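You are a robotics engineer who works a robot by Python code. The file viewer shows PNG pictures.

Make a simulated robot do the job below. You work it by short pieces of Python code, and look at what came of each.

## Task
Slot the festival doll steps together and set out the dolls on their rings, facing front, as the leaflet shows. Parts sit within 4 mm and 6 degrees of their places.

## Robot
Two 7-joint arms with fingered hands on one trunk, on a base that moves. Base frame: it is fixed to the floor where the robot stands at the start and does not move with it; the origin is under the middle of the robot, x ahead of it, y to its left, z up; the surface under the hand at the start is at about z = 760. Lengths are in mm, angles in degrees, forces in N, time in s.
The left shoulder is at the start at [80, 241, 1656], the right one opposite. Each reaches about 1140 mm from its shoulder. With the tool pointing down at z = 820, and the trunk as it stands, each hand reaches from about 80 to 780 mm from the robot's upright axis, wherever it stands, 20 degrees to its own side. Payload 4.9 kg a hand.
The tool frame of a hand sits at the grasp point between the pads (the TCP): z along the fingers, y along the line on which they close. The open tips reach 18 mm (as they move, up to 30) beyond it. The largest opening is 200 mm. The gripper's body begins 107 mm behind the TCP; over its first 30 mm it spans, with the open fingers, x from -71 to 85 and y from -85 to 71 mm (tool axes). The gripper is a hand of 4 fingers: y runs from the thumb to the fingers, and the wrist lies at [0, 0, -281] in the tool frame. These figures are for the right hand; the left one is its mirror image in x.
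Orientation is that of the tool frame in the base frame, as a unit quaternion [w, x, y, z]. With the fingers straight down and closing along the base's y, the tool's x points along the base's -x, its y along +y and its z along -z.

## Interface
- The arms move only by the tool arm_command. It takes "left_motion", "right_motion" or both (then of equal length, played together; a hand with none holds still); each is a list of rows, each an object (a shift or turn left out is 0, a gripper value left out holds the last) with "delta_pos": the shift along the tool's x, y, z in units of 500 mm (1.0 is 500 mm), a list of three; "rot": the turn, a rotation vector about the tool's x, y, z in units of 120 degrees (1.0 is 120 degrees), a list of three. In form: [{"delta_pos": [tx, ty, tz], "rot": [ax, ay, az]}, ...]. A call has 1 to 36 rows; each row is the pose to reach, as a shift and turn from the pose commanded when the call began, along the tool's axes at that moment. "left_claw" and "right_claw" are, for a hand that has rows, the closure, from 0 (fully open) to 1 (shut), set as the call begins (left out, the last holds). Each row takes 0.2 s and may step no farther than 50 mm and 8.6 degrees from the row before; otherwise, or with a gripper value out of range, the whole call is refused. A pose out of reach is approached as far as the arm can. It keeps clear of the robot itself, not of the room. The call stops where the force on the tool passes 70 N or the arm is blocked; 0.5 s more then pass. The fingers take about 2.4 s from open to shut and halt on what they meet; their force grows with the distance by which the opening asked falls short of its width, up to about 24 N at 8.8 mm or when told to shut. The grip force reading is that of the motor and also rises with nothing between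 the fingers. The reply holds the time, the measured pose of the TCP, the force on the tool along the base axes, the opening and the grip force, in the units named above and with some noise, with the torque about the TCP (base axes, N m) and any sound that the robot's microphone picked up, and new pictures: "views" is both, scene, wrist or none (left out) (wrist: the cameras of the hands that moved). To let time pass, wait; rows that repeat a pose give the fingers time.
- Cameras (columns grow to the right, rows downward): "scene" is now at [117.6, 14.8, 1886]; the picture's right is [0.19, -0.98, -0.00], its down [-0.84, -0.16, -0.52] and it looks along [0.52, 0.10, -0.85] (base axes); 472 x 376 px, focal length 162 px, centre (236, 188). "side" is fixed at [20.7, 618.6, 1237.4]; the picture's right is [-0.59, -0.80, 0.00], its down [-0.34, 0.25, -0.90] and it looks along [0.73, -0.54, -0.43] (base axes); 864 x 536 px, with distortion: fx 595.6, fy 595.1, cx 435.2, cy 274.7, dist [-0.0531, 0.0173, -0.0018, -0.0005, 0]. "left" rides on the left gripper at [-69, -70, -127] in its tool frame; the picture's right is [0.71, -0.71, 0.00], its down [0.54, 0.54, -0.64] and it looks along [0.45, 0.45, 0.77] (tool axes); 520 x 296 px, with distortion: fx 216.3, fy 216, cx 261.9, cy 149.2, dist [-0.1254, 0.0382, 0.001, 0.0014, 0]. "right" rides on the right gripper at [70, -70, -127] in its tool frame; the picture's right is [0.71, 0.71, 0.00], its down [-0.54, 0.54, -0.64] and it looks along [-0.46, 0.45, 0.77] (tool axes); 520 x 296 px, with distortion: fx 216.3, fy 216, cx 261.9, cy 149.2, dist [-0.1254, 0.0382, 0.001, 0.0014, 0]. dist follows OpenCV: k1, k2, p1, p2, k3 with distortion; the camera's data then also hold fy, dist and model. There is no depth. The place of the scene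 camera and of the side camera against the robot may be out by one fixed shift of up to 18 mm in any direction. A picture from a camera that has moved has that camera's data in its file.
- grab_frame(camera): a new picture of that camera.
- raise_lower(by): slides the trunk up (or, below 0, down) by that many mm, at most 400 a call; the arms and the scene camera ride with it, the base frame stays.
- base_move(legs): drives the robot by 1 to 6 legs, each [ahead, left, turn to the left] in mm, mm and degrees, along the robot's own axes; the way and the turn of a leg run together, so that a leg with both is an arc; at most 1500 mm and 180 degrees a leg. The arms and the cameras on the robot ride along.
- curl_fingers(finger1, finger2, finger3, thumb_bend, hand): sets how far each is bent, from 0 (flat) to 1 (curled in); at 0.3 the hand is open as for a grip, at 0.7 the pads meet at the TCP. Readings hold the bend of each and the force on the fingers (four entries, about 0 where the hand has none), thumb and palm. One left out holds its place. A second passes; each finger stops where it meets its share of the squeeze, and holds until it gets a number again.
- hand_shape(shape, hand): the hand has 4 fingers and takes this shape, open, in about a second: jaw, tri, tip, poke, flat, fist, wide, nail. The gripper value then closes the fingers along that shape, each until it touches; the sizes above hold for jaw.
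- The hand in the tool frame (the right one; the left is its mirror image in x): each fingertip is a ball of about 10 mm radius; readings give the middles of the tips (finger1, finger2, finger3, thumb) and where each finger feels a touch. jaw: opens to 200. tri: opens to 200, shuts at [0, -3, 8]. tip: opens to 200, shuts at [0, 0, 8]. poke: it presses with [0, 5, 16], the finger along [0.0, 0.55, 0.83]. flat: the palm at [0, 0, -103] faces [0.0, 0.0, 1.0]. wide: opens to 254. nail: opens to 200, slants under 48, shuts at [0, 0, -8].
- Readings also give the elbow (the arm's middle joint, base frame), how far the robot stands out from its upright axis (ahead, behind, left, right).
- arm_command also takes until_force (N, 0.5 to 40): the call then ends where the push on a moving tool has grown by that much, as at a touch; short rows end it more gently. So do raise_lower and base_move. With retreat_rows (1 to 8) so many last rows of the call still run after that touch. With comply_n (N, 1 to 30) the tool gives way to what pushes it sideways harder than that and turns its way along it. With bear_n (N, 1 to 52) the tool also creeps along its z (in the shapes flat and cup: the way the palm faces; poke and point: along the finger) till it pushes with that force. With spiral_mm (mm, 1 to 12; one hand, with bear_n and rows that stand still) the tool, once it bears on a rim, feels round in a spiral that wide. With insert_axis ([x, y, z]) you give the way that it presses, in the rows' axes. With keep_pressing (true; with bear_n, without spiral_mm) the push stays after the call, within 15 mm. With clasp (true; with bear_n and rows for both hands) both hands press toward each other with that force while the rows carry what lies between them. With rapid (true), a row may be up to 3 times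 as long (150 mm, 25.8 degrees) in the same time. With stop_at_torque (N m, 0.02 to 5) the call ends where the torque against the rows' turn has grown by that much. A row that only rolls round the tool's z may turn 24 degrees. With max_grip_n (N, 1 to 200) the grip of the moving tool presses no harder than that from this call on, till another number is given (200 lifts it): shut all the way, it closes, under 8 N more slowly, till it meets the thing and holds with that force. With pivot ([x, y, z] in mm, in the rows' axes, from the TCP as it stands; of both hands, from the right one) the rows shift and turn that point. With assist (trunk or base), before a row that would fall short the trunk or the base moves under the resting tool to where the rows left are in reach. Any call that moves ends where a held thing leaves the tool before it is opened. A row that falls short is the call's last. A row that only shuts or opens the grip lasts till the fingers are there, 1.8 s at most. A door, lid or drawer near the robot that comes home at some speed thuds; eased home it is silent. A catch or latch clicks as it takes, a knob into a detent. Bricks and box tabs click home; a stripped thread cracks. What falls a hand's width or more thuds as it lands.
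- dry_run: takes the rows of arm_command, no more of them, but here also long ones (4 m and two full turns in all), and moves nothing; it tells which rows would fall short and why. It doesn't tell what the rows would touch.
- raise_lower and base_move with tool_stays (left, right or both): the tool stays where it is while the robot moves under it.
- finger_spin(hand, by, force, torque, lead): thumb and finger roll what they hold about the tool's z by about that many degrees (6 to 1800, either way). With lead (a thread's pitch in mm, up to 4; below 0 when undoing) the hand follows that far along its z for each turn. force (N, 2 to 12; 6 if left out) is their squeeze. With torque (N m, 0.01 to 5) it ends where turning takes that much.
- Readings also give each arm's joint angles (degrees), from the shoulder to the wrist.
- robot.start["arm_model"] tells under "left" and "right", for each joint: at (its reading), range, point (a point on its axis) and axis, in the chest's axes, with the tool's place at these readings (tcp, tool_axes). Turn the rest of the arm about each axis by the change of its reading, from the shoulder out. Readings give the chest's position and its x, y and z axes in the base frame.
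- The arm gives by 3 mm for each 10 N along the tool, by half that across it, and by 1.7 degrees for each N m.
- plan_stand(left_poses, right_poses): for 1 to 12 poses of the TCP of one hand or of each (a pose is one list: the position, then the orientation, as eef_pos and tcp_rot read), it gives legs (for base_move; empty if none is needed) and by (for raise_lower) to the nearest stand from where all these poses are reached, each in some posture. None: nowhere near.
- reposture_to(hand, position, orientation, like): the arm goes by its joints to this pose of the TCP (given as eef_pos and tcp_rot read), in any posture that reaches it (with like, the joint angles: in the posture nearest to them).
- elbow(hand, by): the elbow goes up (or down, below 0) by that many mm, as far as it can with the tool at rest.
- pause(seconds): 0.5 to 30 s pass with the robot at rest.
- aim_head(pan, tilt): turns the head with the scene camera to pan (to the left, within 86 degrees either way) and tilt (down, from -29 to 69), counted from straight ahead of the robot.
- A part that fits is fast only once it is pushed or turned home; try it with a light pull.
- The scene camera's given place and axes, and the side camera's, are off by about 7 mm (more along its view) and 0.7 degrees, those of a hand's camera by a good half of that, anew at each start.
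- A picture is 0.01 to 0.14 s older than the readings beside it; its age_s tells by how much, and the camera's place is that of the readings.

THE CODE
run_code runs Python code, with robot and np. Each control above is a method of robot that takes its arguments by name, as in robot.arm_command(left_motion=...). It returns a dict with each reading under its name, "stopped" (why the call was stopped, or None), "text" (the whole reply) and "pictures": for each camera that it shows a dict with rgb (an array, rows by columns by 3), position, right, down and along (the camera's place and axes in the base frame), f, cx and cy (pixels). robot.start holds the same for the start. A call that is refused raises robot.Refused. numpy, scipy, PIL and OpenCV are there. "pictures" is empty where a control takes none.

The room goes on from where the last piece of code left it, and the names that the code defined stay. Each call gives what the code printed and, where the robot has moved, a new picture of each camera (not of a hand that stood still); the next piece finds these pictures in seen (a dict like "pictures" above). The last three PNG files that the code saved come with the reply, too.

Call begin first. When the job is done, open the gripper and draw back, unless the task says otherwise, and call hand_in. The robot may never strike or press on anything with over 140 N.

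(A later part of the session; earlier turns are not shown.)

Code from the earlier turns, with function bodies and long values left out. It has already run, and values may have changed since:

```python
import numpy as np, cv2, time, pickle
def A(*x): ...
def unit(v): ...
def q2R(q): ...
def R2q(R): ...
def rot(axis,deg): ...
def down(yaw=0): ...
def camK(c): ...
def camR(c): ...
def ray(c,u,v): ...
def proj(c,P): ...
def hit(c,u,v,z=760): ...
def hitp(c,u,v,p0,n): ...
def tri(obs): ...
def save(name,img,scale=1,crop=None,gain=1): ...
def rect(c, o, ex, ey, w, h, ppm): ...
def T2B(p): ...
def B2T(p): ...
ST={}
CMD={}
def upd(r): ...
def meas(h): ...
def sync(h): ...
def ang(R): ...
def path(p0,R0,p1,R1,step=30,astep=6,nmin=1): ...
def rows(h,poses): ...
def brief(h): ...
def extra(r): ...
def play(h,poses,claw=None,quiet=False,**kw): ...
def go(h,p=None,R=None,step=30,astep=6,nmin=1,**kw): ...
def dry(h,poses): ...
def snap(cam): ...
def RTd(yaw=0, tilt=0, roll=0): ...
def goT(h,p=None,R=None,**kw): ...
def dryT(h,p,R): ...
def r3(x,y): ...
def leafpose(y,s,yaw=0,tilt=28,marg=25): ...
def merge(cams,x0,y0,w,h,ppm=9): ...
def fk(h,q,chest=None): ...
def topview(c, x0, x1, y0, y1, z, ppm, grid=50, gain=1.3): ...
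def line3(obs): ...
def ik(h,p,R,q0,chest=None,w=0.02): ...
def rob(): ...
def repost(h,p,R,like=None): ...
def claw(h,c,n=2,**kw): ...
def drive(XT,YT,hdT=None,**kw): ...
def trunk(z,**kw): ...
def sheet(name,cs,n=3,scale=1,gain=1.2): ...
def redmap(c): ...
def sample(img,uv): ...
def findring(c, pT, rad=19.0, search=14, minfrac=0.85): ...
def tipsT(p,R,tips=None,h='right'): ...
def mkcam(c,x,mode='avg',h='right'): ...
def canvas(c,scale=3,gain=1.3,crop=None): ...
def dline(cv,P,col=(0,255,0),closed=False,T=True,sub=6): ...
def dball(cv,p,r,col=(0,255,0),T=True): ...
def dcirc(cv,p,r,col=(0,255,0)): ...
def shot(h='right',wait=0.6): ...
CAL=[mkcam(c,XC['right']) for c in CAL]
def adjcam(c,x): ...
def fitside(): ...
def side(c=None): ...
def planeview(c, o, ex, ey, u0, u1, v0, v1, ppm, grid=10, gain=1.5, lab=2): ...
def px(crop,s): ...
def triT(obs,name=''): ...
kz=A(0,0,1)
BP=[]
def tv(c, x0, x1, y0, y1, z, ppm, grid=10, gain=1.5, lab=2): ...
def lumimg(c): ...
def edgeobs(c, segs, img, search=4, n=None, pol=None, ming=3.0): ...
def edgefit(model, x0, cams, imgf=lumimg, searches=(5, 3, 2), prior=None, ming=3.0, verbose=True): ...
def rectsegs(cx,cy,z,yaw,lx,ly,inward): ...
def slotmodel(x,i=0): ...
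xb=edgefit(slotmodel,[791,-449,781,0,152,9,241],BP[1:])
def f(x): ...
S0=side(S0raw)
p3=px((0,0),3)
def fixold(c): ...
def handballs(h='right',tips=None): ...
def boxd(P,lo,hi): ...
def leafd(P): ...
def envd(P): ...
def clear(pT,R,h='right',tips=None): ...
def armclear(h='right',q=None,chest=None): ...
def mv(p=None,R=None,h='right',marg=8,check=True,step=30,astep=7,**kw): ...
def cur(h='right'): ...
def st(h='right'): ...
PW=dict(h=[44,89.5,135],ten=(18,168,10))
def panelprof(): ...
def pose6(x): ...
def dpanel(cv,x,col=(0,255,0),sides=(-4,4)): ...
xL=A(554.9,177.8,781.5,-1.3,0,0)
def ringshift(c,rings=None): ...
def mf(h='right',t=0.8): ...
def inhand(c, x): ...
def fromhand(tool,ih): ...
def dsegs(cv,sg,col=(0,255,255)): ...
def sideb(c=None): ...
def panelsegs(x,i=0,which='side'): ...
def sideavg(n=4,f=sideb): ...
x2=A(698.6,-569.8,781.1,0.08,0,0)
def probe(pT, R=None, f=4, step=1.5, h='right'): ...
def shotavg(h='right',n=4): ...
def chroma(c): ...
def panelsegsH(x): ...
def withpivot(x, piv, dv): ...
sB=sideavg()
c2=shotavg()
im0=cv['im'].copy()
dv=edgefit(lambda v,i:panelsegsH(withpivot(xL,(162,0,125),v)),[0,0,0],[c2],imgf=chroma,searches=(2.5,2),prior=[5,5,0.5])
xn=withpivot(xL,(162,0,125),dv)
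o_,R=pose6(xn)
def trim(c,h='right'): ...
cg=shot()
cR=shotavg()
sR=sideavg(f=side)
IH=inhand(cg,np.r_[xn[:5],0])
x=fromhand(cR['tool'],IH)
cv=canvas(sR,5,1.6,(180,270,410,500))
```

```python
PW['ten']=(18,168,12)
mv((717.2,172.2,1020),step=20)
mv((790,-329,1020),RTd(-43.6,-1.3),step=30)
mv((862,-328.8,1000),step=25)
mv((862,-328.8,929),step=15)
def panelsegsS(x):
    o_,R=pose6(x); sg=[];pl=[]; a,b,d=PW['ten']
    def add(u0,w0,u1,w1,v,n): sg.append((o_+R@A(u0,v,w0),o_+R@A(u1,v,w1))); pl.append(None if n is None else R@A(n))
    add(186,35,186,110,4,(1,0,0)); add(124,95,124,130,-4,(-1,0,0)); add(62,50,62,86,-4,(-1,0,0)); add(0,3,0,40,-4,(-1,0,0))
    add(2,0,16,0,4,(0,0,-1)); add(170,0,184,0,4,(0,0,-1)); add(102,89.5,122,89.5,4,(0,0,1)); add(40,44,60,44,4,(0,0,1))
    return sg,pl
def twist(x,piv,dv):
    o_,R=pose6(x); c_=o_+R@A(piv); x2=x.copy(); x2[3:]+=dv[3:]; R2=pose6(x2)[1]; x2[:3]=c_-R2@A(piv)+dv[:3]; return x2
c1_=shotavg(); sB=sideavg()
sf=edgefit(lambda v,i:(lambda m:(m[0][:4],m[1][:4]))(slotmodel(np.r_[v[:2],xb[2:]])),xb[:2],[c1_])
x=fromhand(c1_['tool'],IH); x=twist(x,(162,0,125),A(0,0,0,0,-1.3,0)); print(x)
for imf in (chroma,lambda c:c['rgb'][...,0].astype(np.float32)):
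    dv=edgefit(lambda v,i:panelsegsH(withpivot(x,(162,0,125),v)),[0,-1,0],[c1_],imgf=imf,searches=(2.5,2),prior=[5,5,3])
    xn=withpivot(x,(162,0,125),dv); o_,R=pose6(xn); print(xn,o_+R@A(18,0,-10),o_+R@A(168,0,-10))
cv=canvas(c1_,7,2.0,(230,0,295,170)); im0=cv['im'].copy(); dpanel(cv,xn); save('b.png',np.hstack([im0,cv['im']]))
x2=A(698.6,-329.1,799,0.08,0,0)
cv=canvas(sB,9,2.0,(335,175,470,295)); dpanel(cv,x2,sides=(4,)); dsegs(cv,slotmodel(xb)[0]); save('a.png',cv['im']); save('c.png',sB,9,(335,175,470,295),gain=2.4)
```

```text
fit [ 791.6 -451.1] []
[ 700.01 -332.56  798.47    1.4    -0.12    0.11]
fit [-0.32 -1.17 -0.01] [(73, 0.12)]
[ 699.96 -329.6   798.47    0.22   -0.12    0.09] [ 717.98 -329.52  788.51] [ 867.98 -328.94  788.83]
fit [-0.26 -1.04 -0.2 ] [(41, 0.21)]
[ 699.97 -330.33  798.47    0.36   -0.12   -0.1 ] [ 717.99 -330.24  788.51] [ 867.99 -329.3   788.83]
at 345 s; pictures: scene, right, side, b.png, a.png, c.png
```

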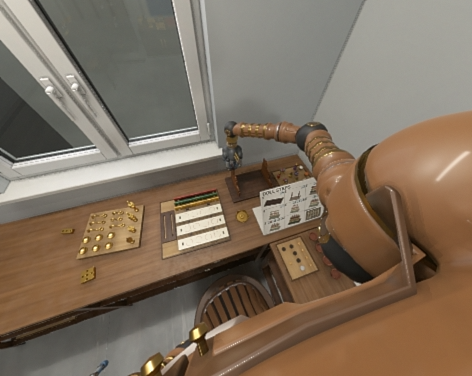

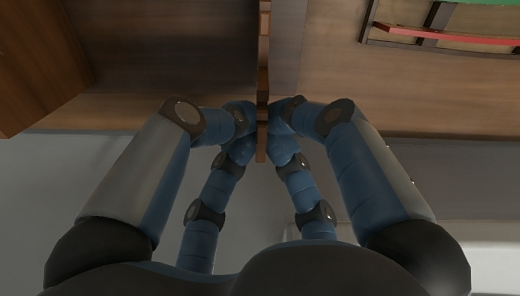

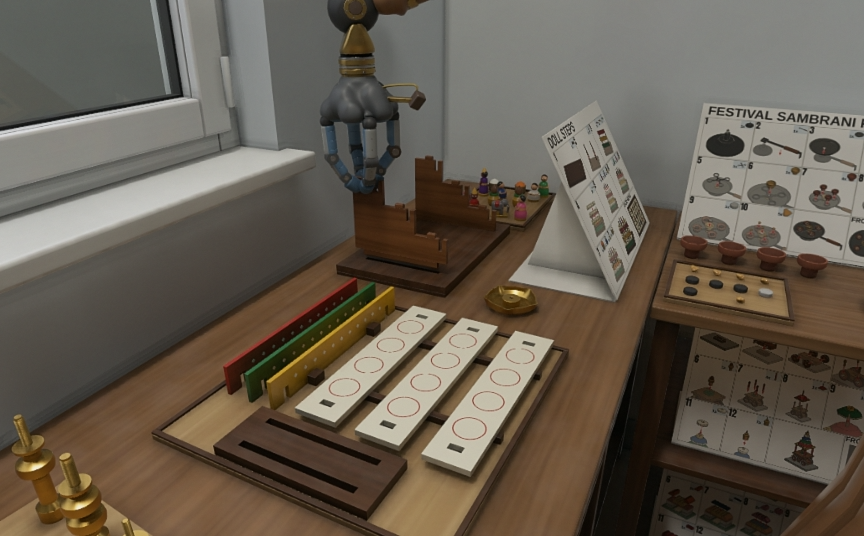

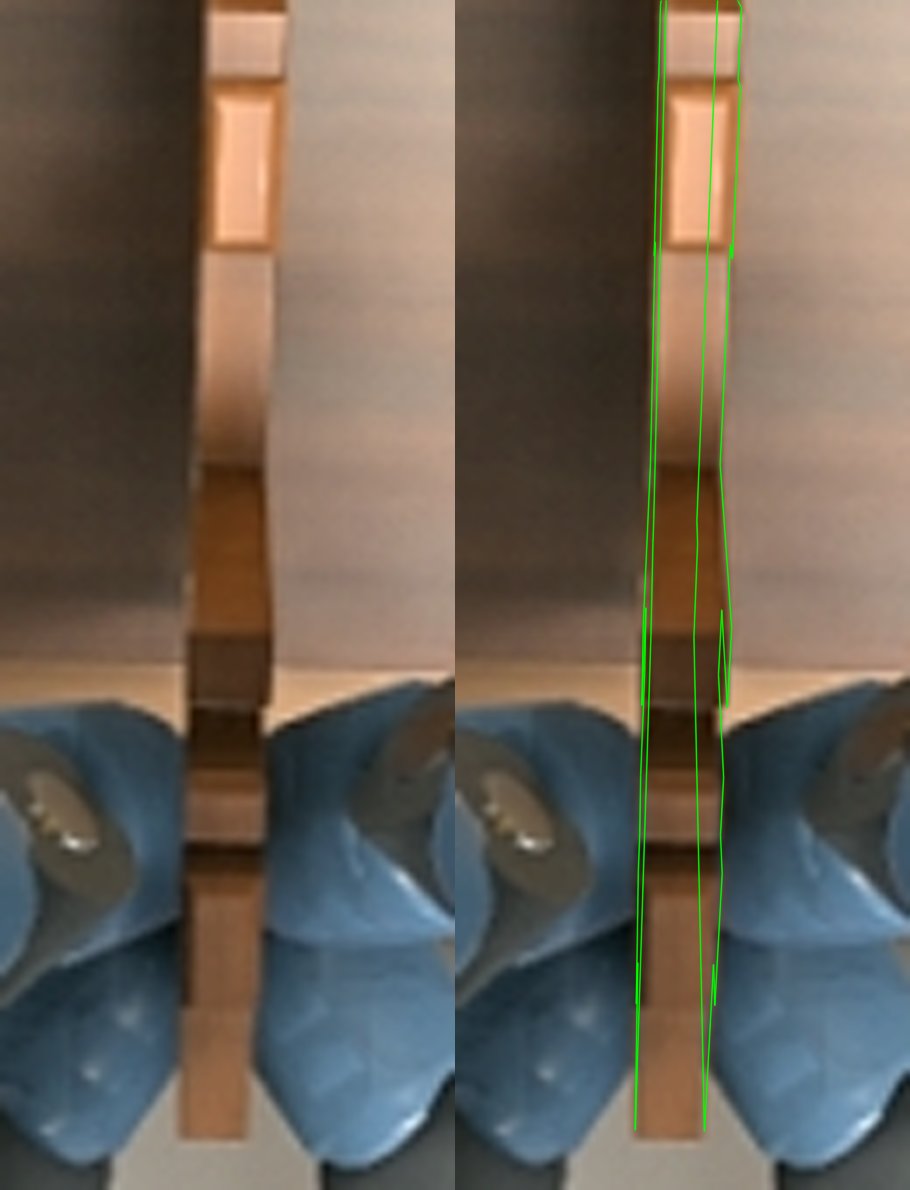

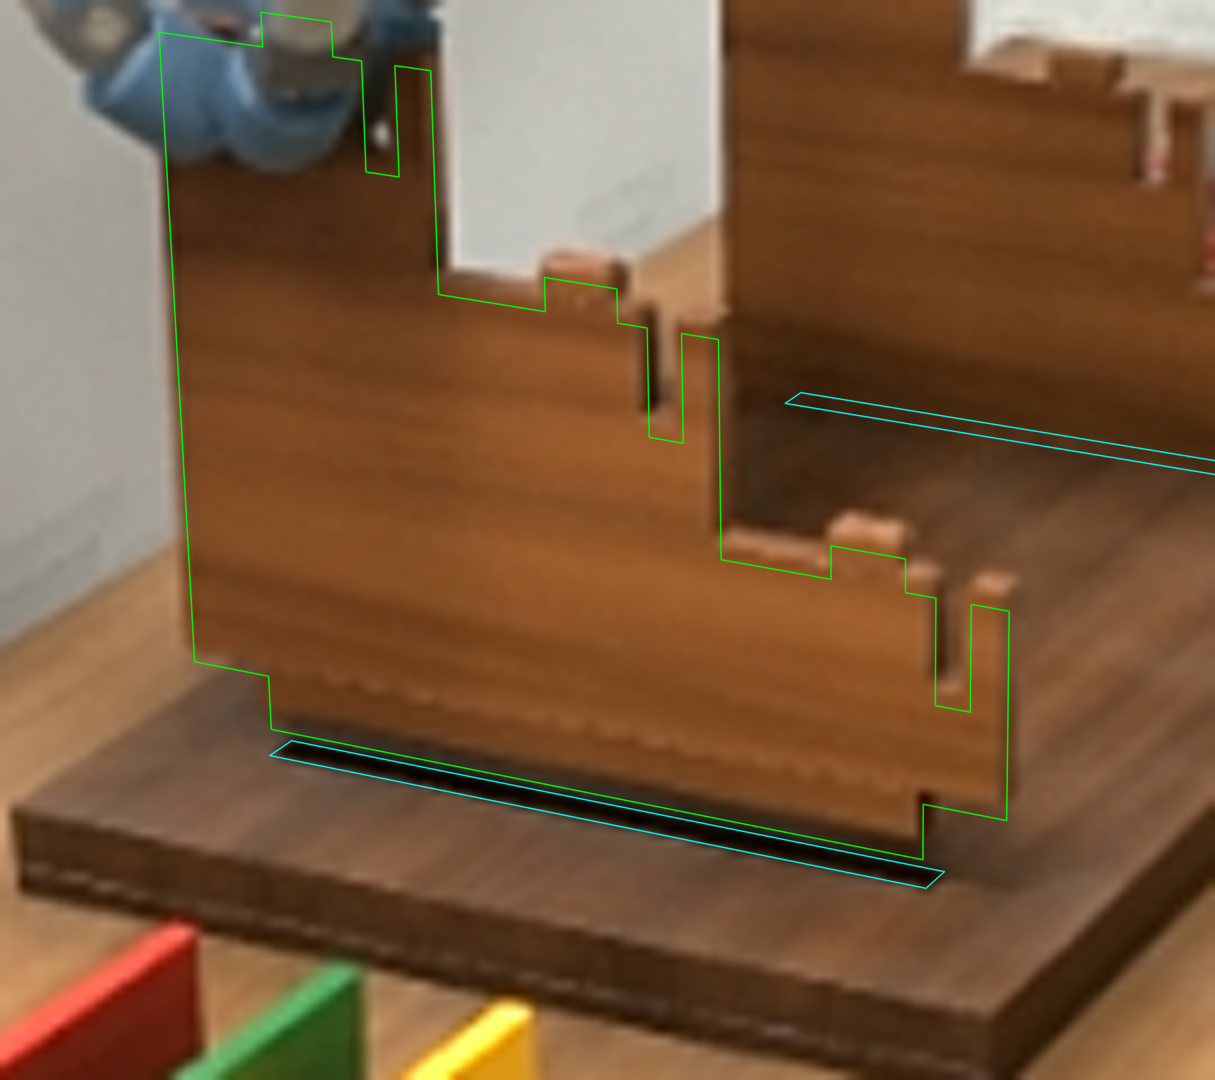

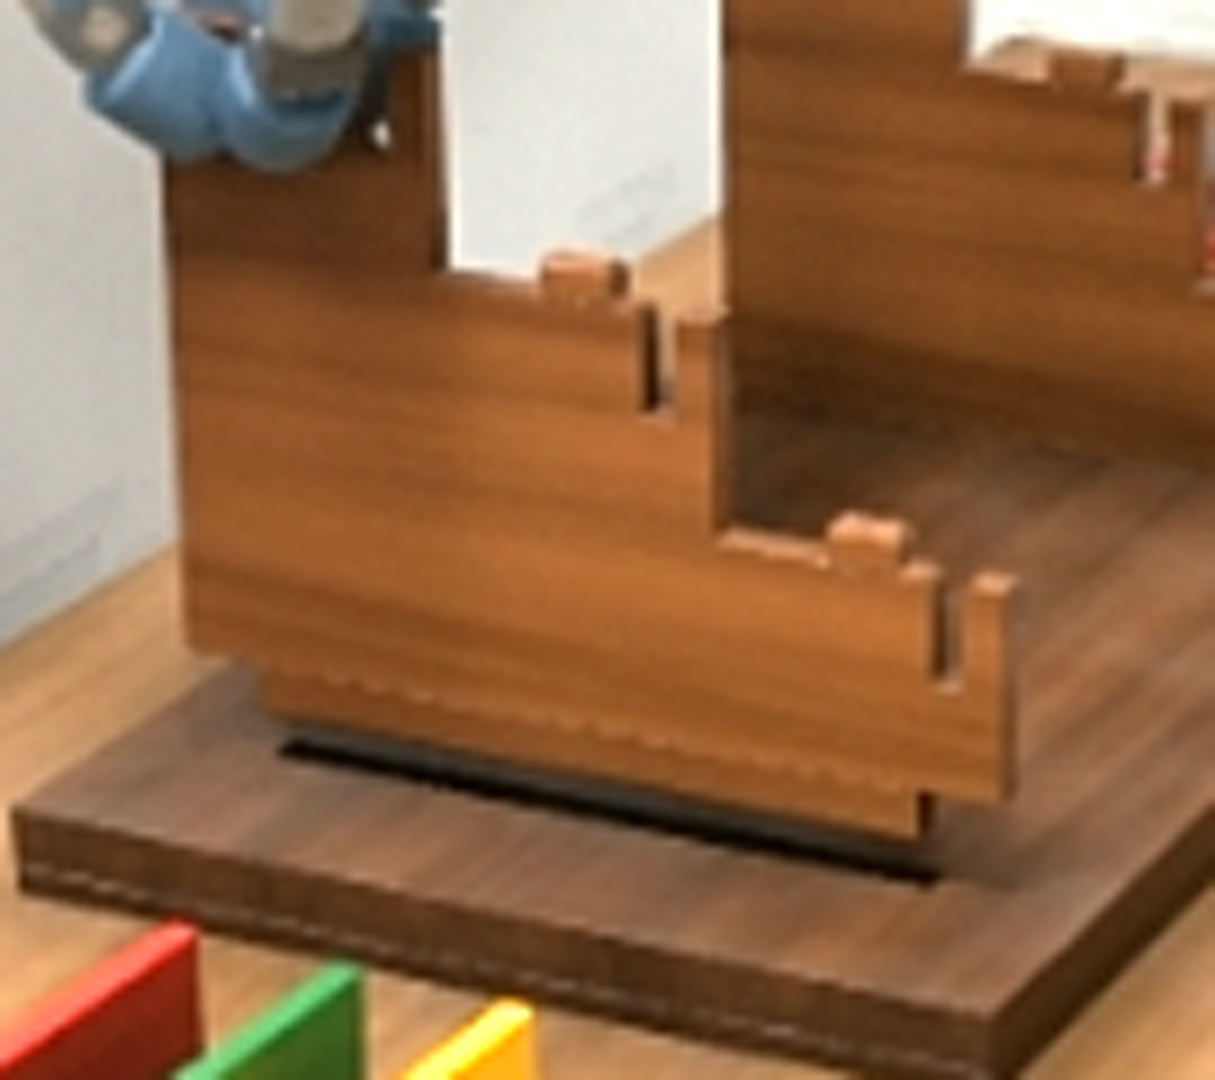

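```python
mv(cur()+A(-1.5,0.4,-1)); mf(t=0.5)
probe((*cur()[:2],906)); print(mf())
sB=sideavg(); x2=A(698.6,-329.1,781.1,0.08,0,0)
cv=canvas(sB,9,2.0,(335,175,470,295)); dpanel(cv,x2,sides=(4,)); save('a.png',cv['im'])
```

```text
probe HIT [ 861.72 -329.19  910.3 ] F [-0.86 -0.34 -1.7 ] tq [ 0.01 -0.04  0.03] []
[ 0.16 -0.31 -0.2 ]
at 351 s; pictures: scene, right, side, a.png
```

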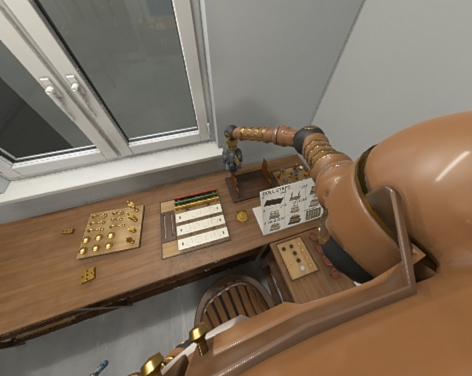

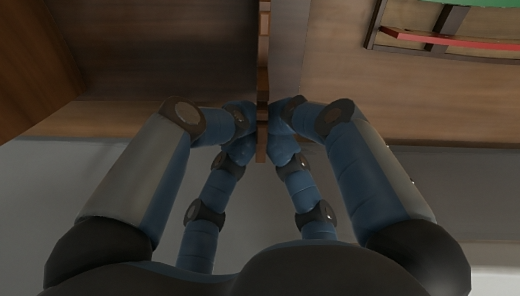

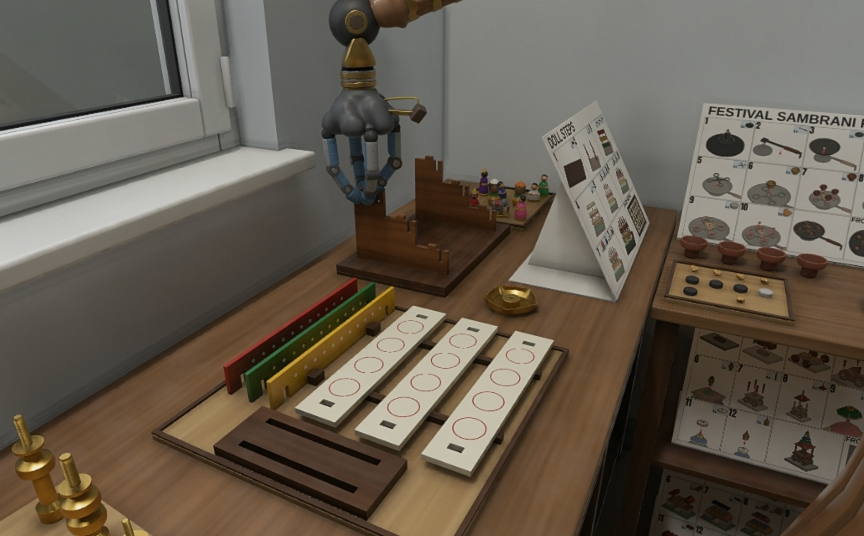

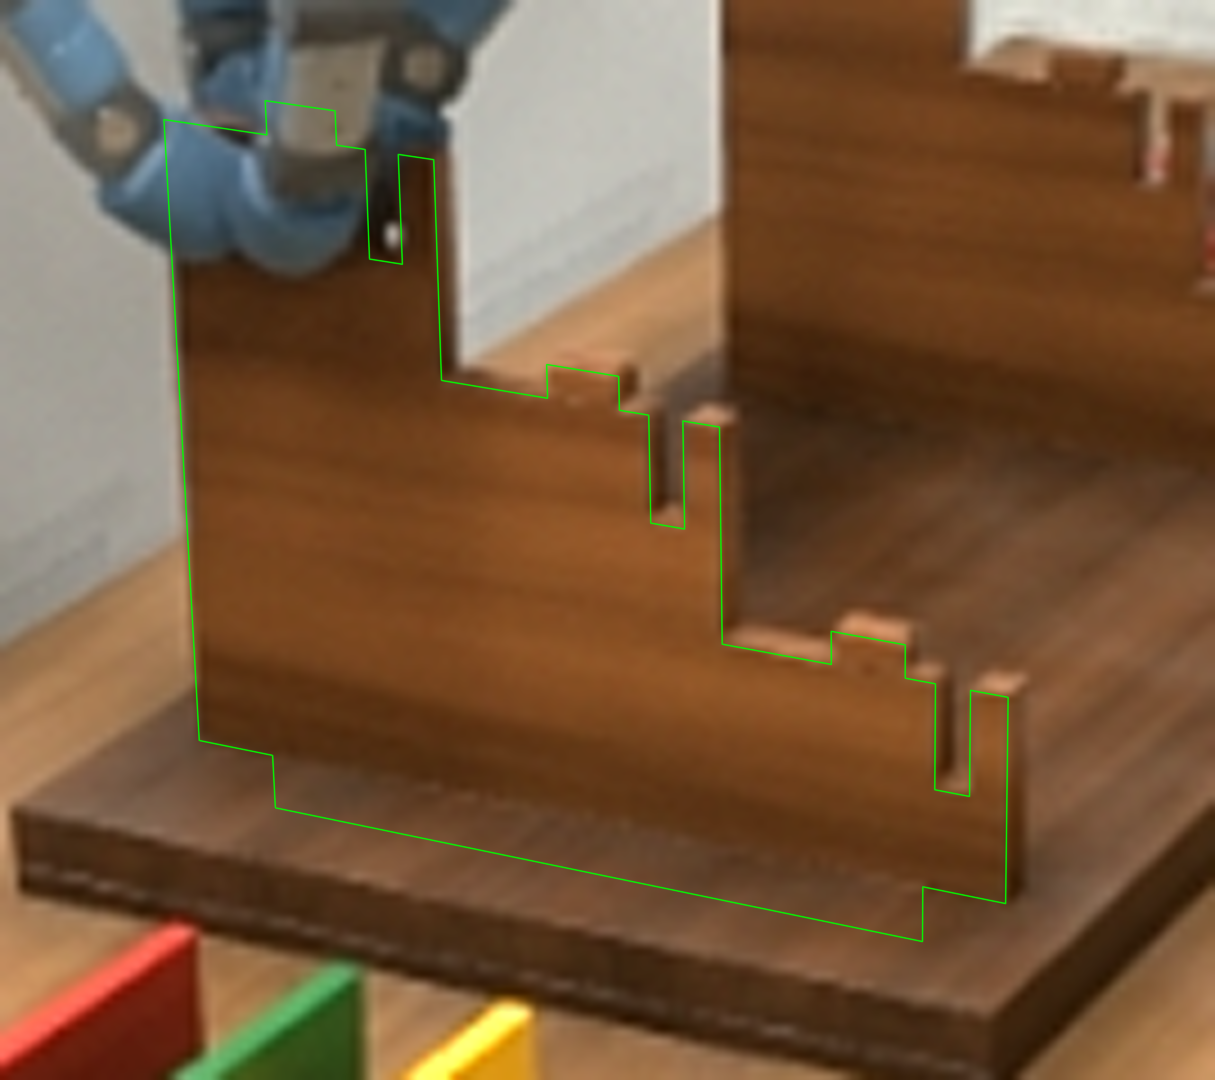

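```python
probe(cur()+A(0,0,-6),f=10,step=1); print(mf())
claw('right',0.83,n=3,quiet=True); print(ST['right_gripper_width'],mf(t=0.5))
mv(cur()+A(0,0,55),step=10)
mv((770,-450,1000),RTd(-45)); claw('right',0,quiet=True)
FP=[]
for p,yaw in [((770,-450,960),-45),((780,-500,965),-135),((780,-400,965),45)]:
    mv(p,RTd(yaw)); FP.append(shotavg(n=2))
mv((740,-200,980),RTd(-46.5))
RP=[]
for p,yaw in [((720,-50,870),-46.5),((770,-50,880),-46.5),((770,-90,880),-136.5),((770,0,880),43.5)]:
    mv(p,RTd(yaw)); RP.append(shotavg(n=2))
sheet('a.png',FP,2,1.5,1.6); sheet('b.png',RP,2,1.5,1.3)
```

```text
probe HIT [ 861.89 -329.5   909.7 ] F [-1.4  -0.73  1.8 ] tq [-0.03 -0.03  0.  ] []
[-0.55 -0.24  2.24]
34.2 [-0.13 -0.2   0.28]
Traceback (most recent call last):
  File "code55", line 9, in <module>
    mv((740,-200,980),RTd(-46.5))
    ~~^^^^^^^^^^^^^^^^^^^^^^^^^^^
AssertionError: right hand would fall short: row 1, 2, 3, 4, 5, 6, 7 (row 1: joint 7 at its end (1 is at the shoulder); short by 14.0 mm and 6.0 degrees; another posture of the arm reaches the last pose; with assist the robot looks for a place from which the rows are in reach)
right fingertips at the last pose, as now bent (base frame): [[644.0, 205.0, 972.0], [783.0, 274.0, 972.0], [853.0, 135.0, 972.0], [713.0, 66.0, 972.0]]
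at 374 s; pictures: scene, right, side
```

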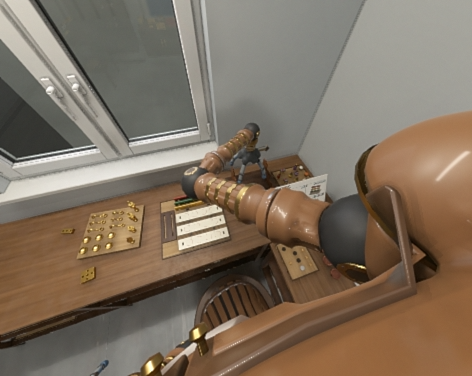

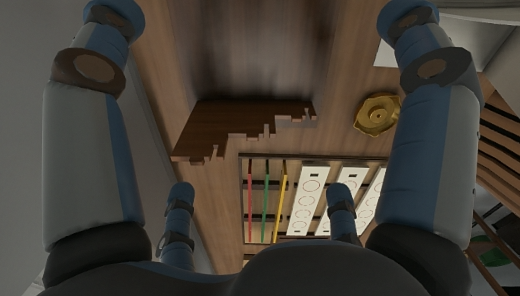

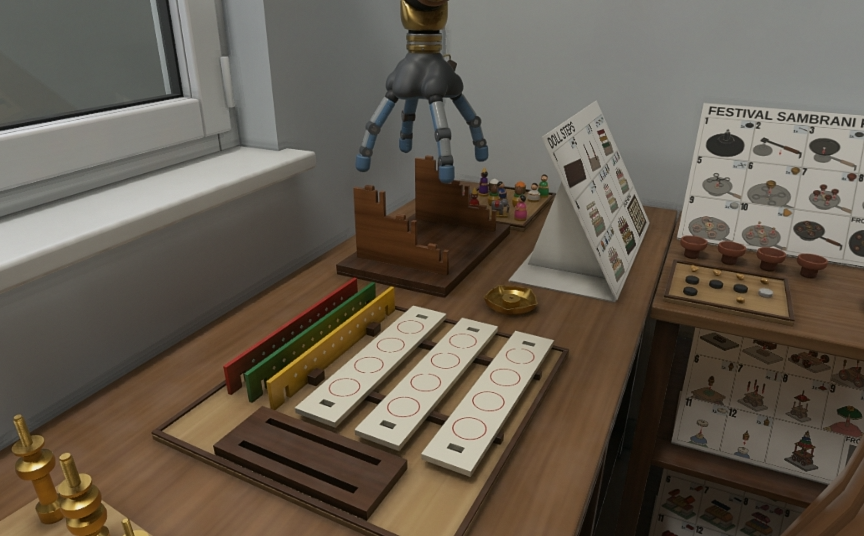

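```python
print(brief('right'),armclear())
mv((770,-400,990),RTd(45+90)); print(brief('right'))
mv((770,-400,990),RTd(-135)); print(brief('right'))
mv((740,-200,1000),RTd(-46.5)); print(brief('right'),armclear())
_mv=mv
def mv(p=None,R=None,h='right',**kw):
    if R is not None: assert ang(CMD[h][1].T@R)<150,'big turn'
    return _mv(p,R,h,**kw)
sheet('a.png',FP,2,1.5,1.6)
```

```text
right t=374.0 T=[ 782.17 -401.05  965.9 ] F_T=[0.28 0.53 0.5 ] w=199.4 gf=0.2 J=[-27.5, 62.8, 95.5, 89.9, -62.4, -84.9, 172.0] elbT=[ 502.38  -98.03 1303.4 ] stop=None (159, 'wall')
right t=377.6 T=[ 770.08 -401.42  988.9 ] F_T=[ 0.81  0.02 -0.9 ] w=199.4 gf=0.0 J=[-28.3, 51.9, 82.4, 93.8, -51.7, -98.4, 87.0] elbT=[ 466.49 -118.25 1238.1 ] stop=None
right t=380.6 T=[ 770.16 -402.14  988.8 ] F_T=[-0.49  0.15 -0.4 ] w=199.4 gf=0.1 J=[-23.0, 38.9, 64.7, 93.7, -36.7, -108.5, 7.7] elbT=[ 431.97 -178.49 1173.5 ] stop=None
right t=383.8 T=[ 739.57 -201.49 1000.3 ] F_T=[0.15 0.49 0.4 ] w=199.4 gf=0.1 J=[-38.8, 30.6, 53.6, 98.9, -27.1, -115.3, -54.6] elbT=[ 349.55 -145.2  1137.6 ] stop=None (200, 'wall')
at 384 s; pictures: scene, right, side, a.png
```

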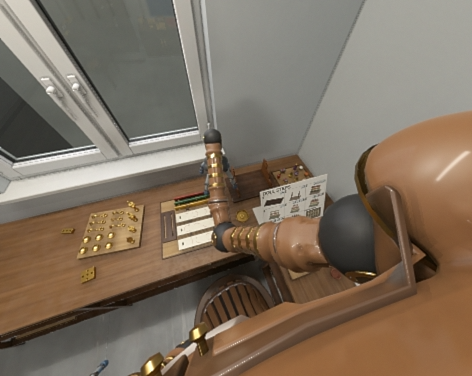

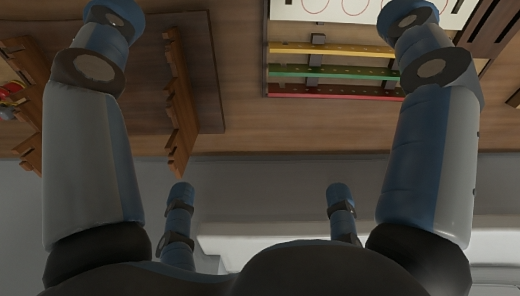

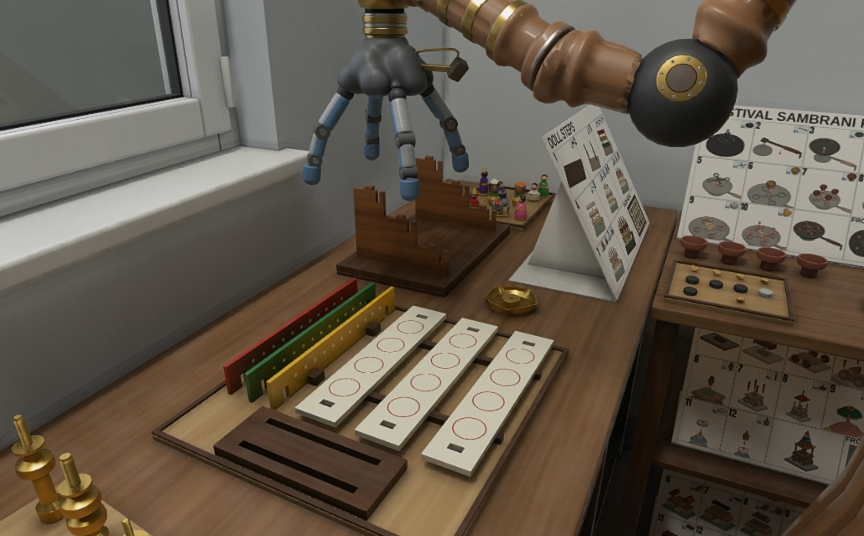

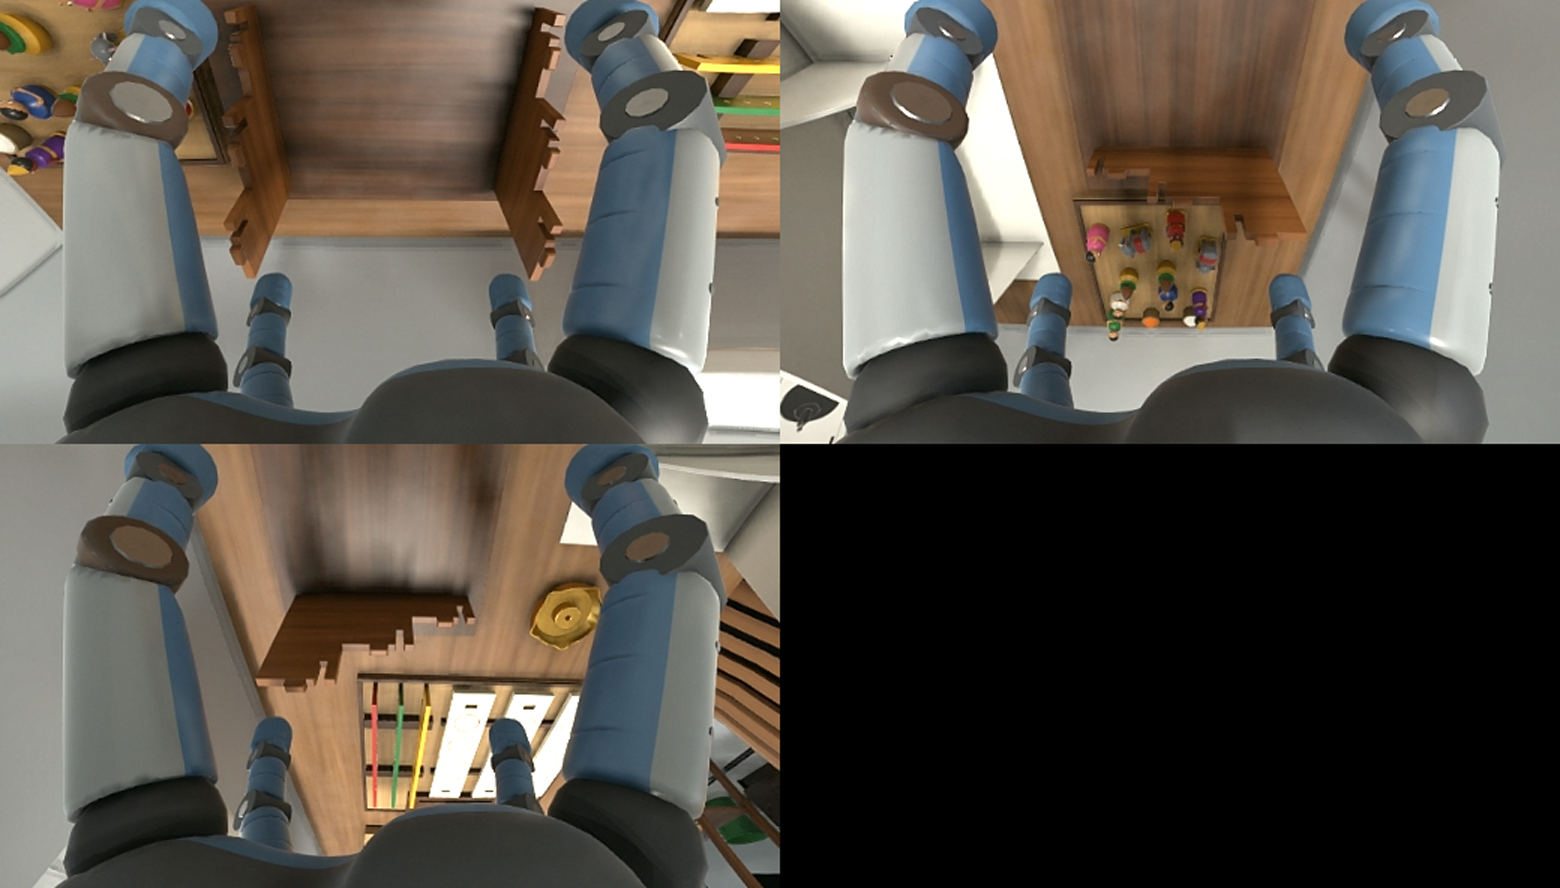

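```python
mv((620,-100,990),RTd(-46.5))
q,e=ik('right',T2B((620,-100,1000)),RTd(-46.5),[38,75,-110,105,70,-75,34]); print(q,e,armclear(q=q))
repost('right',T2B((620,-100,1000)),RTd(-46.5),q); print(brief('right'),armclear())
CMD['right']=(T2B((620,-100,1000)),RTd(-46.5))
RP=[]
for p,yaw in [((720,-50,870),-46.5),((770,0,880),43.5),((770,-50,880),-46.5),((770,-90,880),-136.5)]:
    mv(p,RTd(yaw)); RP.append(shotavg(n=2))
print(brief('right'))
sheet('b.png',RP,2,1.5,1.3)
```

```text
[  41.69   75.59 -110.09  111.46   68.88  -77.33   43.24] 0.0016785899479808285 (259, 'leaf')

right t=396.7 T=[ 619.92 -100.84 1000.9 ] F_T=[-1.27 -0.68  0.1 ] w=199.4 gf=0.0 J=[42.7, 73.8, -108.5, 112.6, 67.5, -80.0, 42.8] elbT=[ 552.44 -501.68 1372.6 ] stop=None (252, 'leaf')
right t=409.9 T=[770.16 -91.14 879.3 ] F_T=[0. 0. 0.] w=199.4 gf=0.1 J=[33.0, 60.2, -98.5, 76.1, 62.0, -76.0, 107.6] elbT=[ 544.18 -415.18 1282.9 ] stop=None
at 410 s; pictures: scene, right, side, b.png
```

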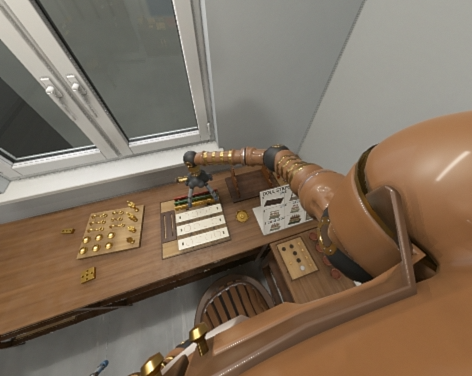

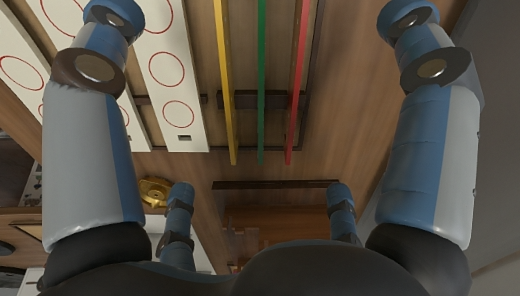

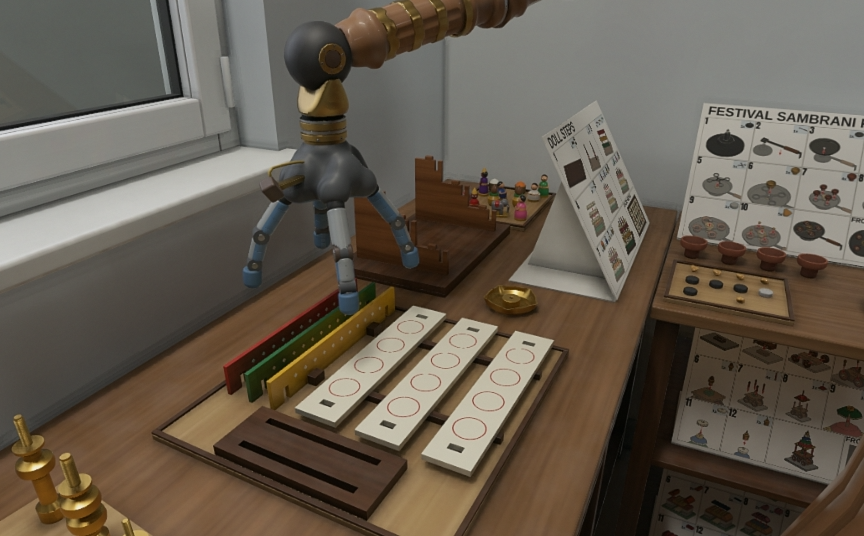

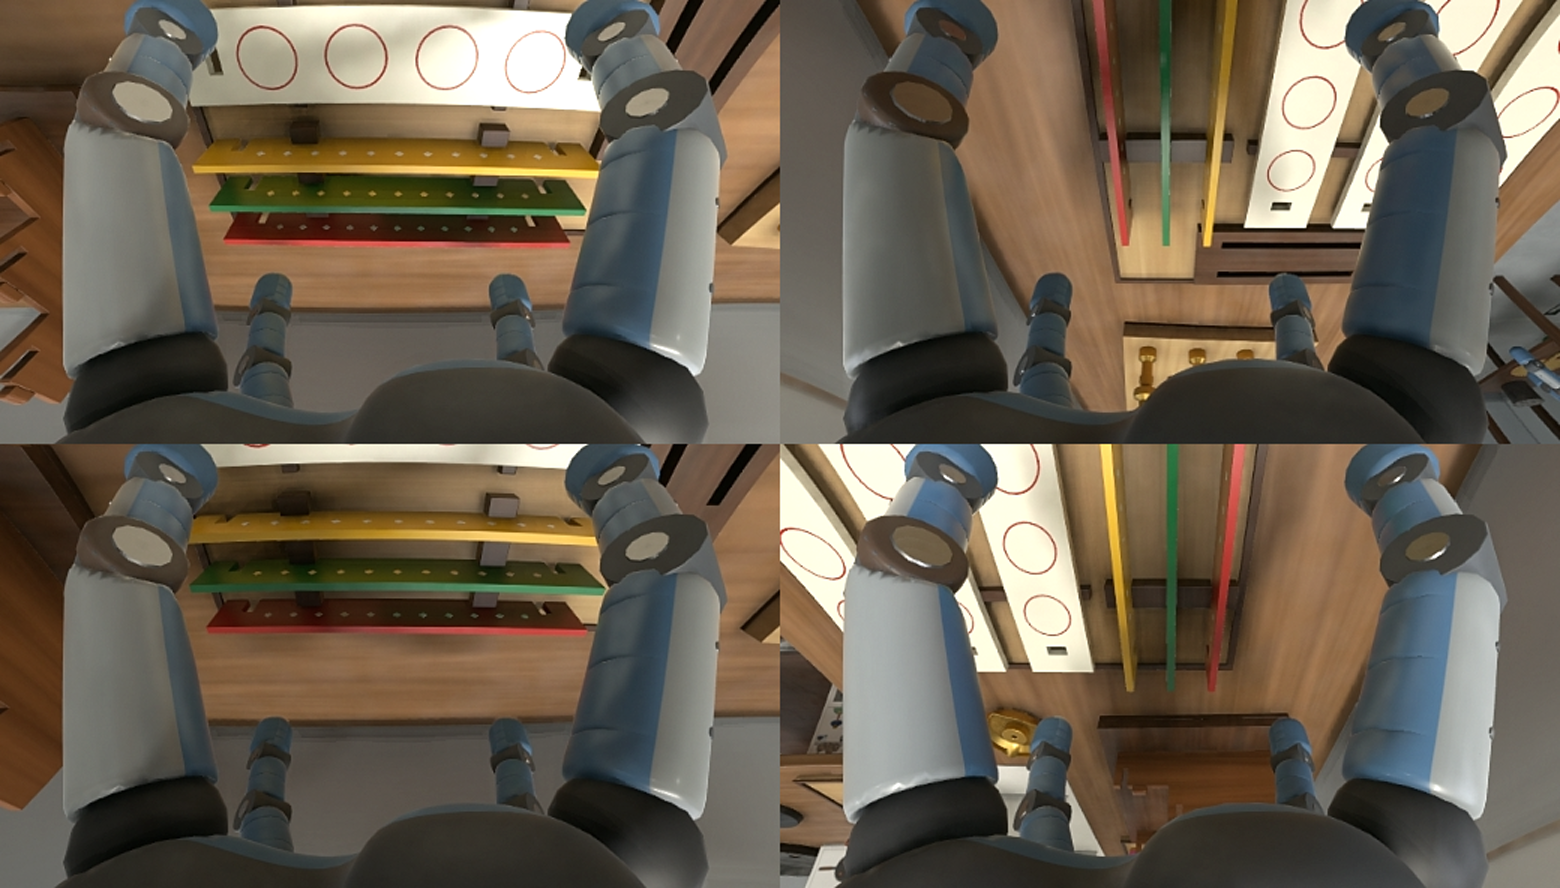

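```python
def colmap(name):
    def f(c):
        im=c['rgb'].astype(np.float32); R,G,B=im[...,0],im[...,1],im[...,2]
        return {'y':G+R-2*B,'g':2*G-R+0*B,'r':2*R-2*G+0*B}[name]
    return f
RZ={}
for nm,x0 in(('y',737),('g',770),('r',803)):
    def m(v,i): return rectsegs(v[0],v[1],v[2],v[3],v[4],v[5],True)
    RZ[nm]=edgefit(m,[x0,-47,813,-1.5,6,290],RP,imgf=colmap(nm),searches=(5,3,2))
v=RZ['y']; R_=rot('z',v[3])
save('a.png',np.vstack([planeview(c,A(v[0],v[1],0)+R_@A(-3,0,0),R_@A(0,-1,0),kz,-160,160,755,830,4.5,gain=1.3) for c in (RP[0],CAL[17],side())]))
v=RZ['r']; R_=rot('z',v[3])
save('b.png',np.vstack([planeview(c,A(v[0],v[1],0)+R_@A(-3,0,0),R_@A(0,-1,0),kz,-160,160,755,830,4.5,gain=2) for c in (RP[2],side())]))
```

```text
fit [736.34 -47.58 809.06  -1.59   6.15 289.86] [(58, 0.16), (35, 0.54), (45, 0.21), (39, 0.24)]
fit [771.84 -45.89 809.34  -1.56   6.02 294.32] [(61, 0.12), (33, 0.4), (61, 0.24), (38, 0.35)]
fit [807.19 -47.61 809.37  -1.65   6.15 293.43] [(64, 0.13), (39, 0.45), (64, 0.22), (40, 0.24)]
at 410 s; pictures: a.png, b.png
```

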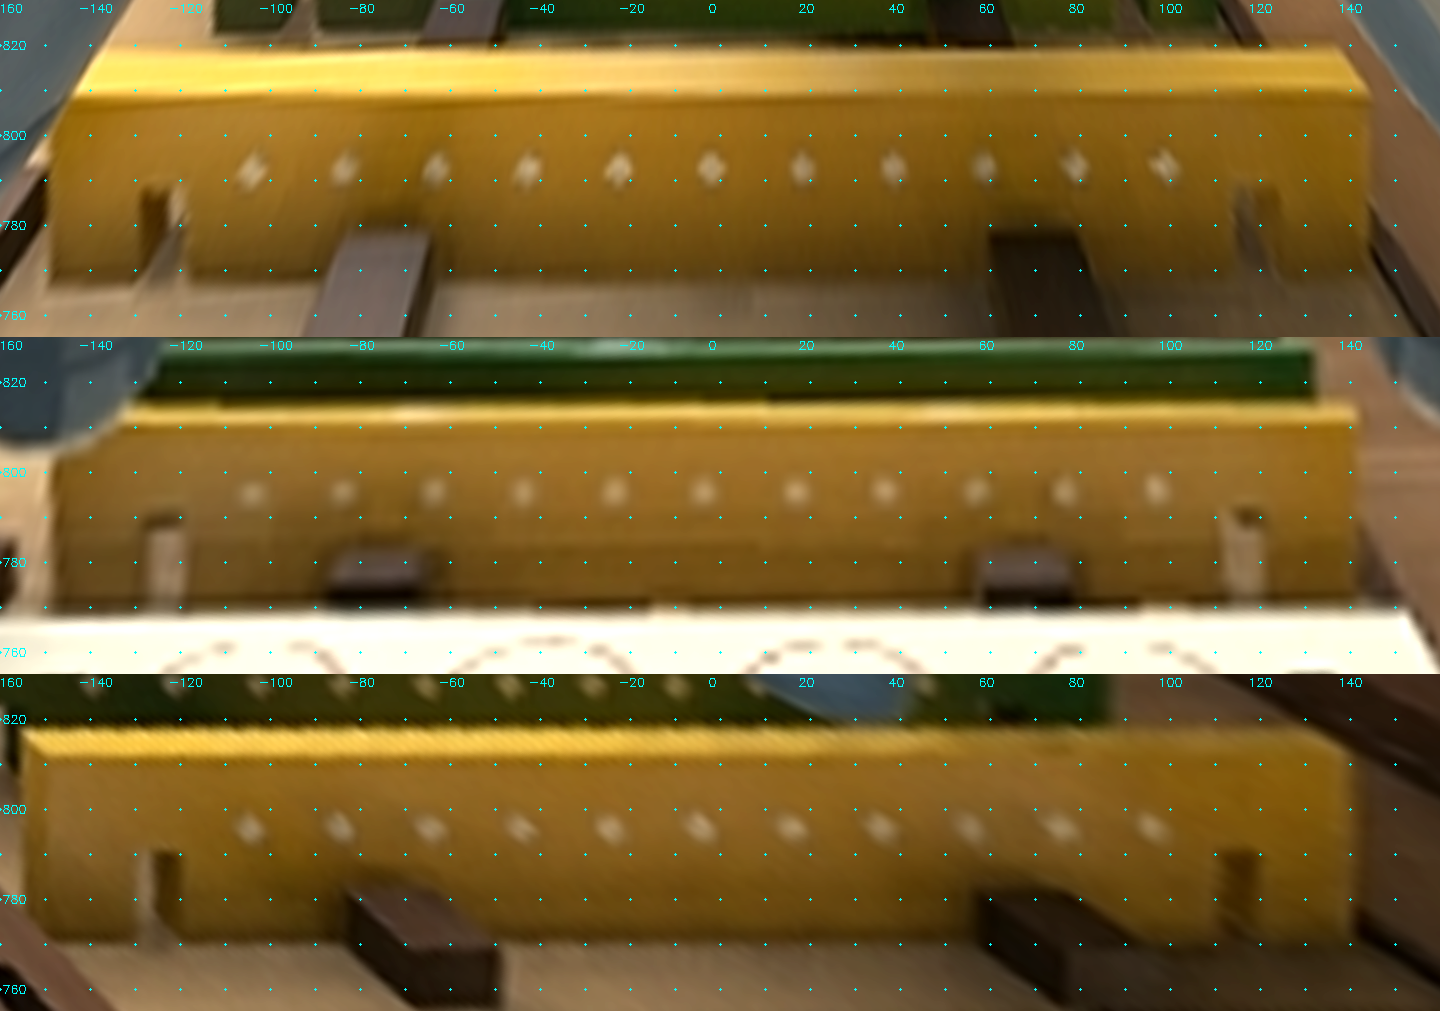

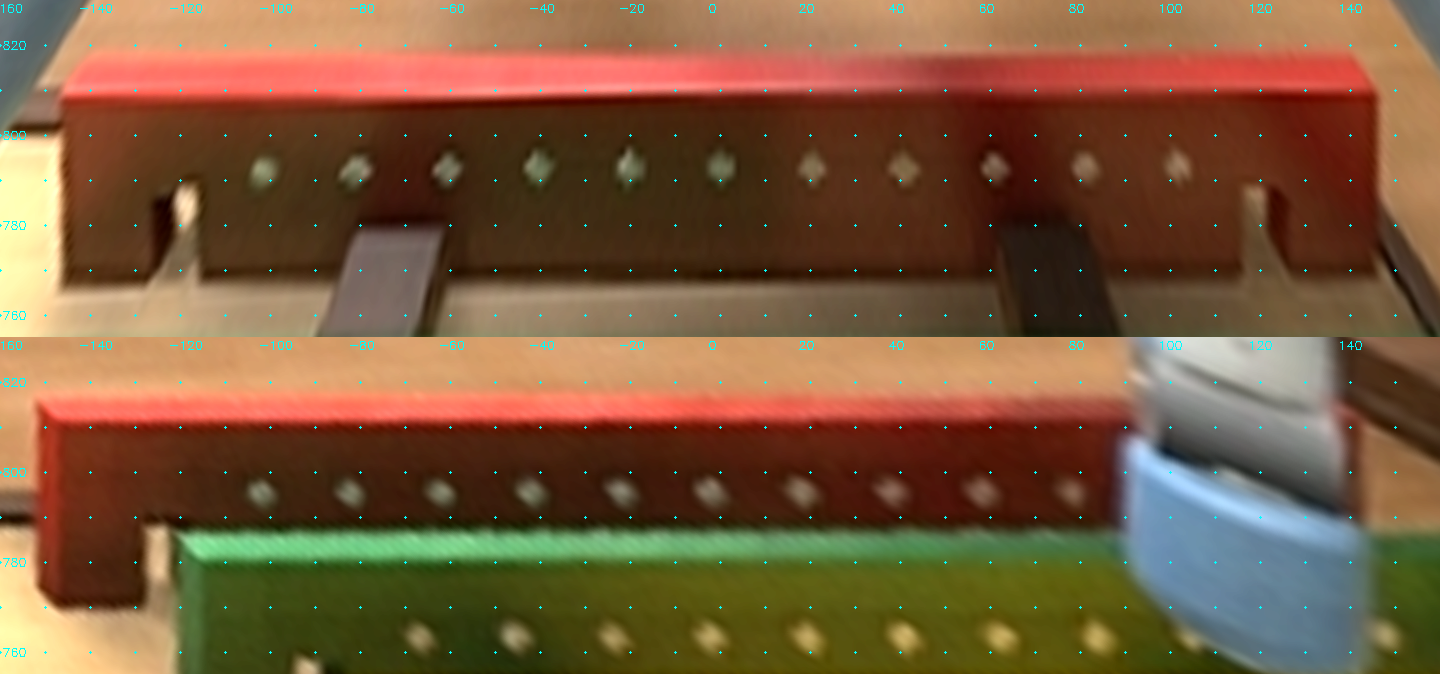

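```python
pq=px((420,80),4)
a=triT([(S0,*pq(435,737)),(BP[1],*p3(566,518))],'strut foot')
print(B2T(hitp(S0,*pq(566,410),T2B([0,a[1],0]),T2B([0,1,0]))))
def polyd(q,poly):
    poly=A(poly); dm=np.full(len(q),1e9); ins=np.ones(len(q),bool); n=len(poly)
    for i in range(n):
        a,b=poly[i],poly[(i+1)%n]; t=np.clip((q-a)@(b-a)/((b-a)@(b-a)),0,1)
        dm=np.minimum(dm,np.linalg.norm(q-a-t[:,None]*(b-a),axis=1)); ins&=((b-a)[0]*(q-a)[:,1]-(b-a)[1]*(q-a)[:,0])>0
    dm[ins]=0; return dm
def leafd(P):
    q=P[:,[0,2]]; dy=np.maximum(np.maximum(-814-P[:,1],P[:,1]+383),0)
    return np.hypot(np.minimum(polyd(q,[[405,764],[418,764],[570,1030],[558,1033]]),polyd(q,[[410,764],[610,764],[548,990]])),dy)
mv((770,-50,900),RTd(-46.6)); claw('right',0.88,quiet=True)
mv((736.4,-45.5,850)); c2=shotavg(); st()
def risersegs(x,L=290.5):
    # x: pose of the middle of the top face
    o_,R=pose6(x); sg=[];pl=[]
    def add(a,b,n): sg.append((o_+R@A(a),o_+R@A(b))); pl.append(R@A(n))
    return o_,R
def driser(cv,x,col=(0,255,0),faces=(-3,)):
    o_,R=pose6(x); L=145.2; H=41
    pr=A([(-L,0),(L,0),(L,-H),(125.2,-H),(125.2,-H+20),(115.5,-H+20),(115.5,-H),(-115.5,-H),(-115.5,-H+20),(-125.2,-H+20),(-125.2,-H),(-L,-H)])
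    for f_ in faces: dline(cv,o_+np.c_[np.full(len(pr),f_),pr]@R.T,col,closed=True)
    dline(cv,o_+A([(-3,L,0),(3,L,0),(3,-L,0),(-3,-L,0)])@R.T,col)
    for k in range(-5,6): dball(cv,o_+R@A(-3,20*k,-16),1,col)
xY=A(736.4,-45.3,810.5,-1.6,0,0)
cv=canvas(c2,3,1.3); driser(cv,xY); save('a.png',cv['im']); print(B2T(c2['tool'][0]),ringshift(c2))
```

```text
strut foot [ 594.18 -472.6   764.71] [[0.3, -0.4], [0.2, -0.4]]
[ 546.33 -472.6   931.68]
right t=418.1 T=[734.59 -44.93 849.7 ] F_T=[ 0.57 -0.64  0.3 ] w=23.4 gf=0.0 J=[26.7, 64.9, -108.7, 75.3, 68.6, -67.3, 25.9] elbT=[ 563.37 -381.66 1305.  ] stop=None
   cmd [736.4 -45.5 850. ] tips [[22.4, 0.2, 7.8], [0.5, 20.8, 8.3], [-22.4, 0.1, 8.3], [-0.1, -21.9, 8.9]] ff [0.0, 0.0, 0.0, 0.1, 0.0, 0.0] tq [ 0.    0.   -0.02] {'right_touch': [[9.3, -2.1, 6.4], [-1.7, 10.0, 6.0], [-6.8, 2.6, 5.7], [3.5, -7.9, 7.7]]}
[735.2  -45.84 849.79] [[-1.85 -0.4   0.  ]
 [-2.08 -0.57  0.  ]
 [-2.08 -0.55  0.  ]
 [-2.12 -0.35  0.  ]]
at 418 s; pictures: scene, right, side, a.png
```

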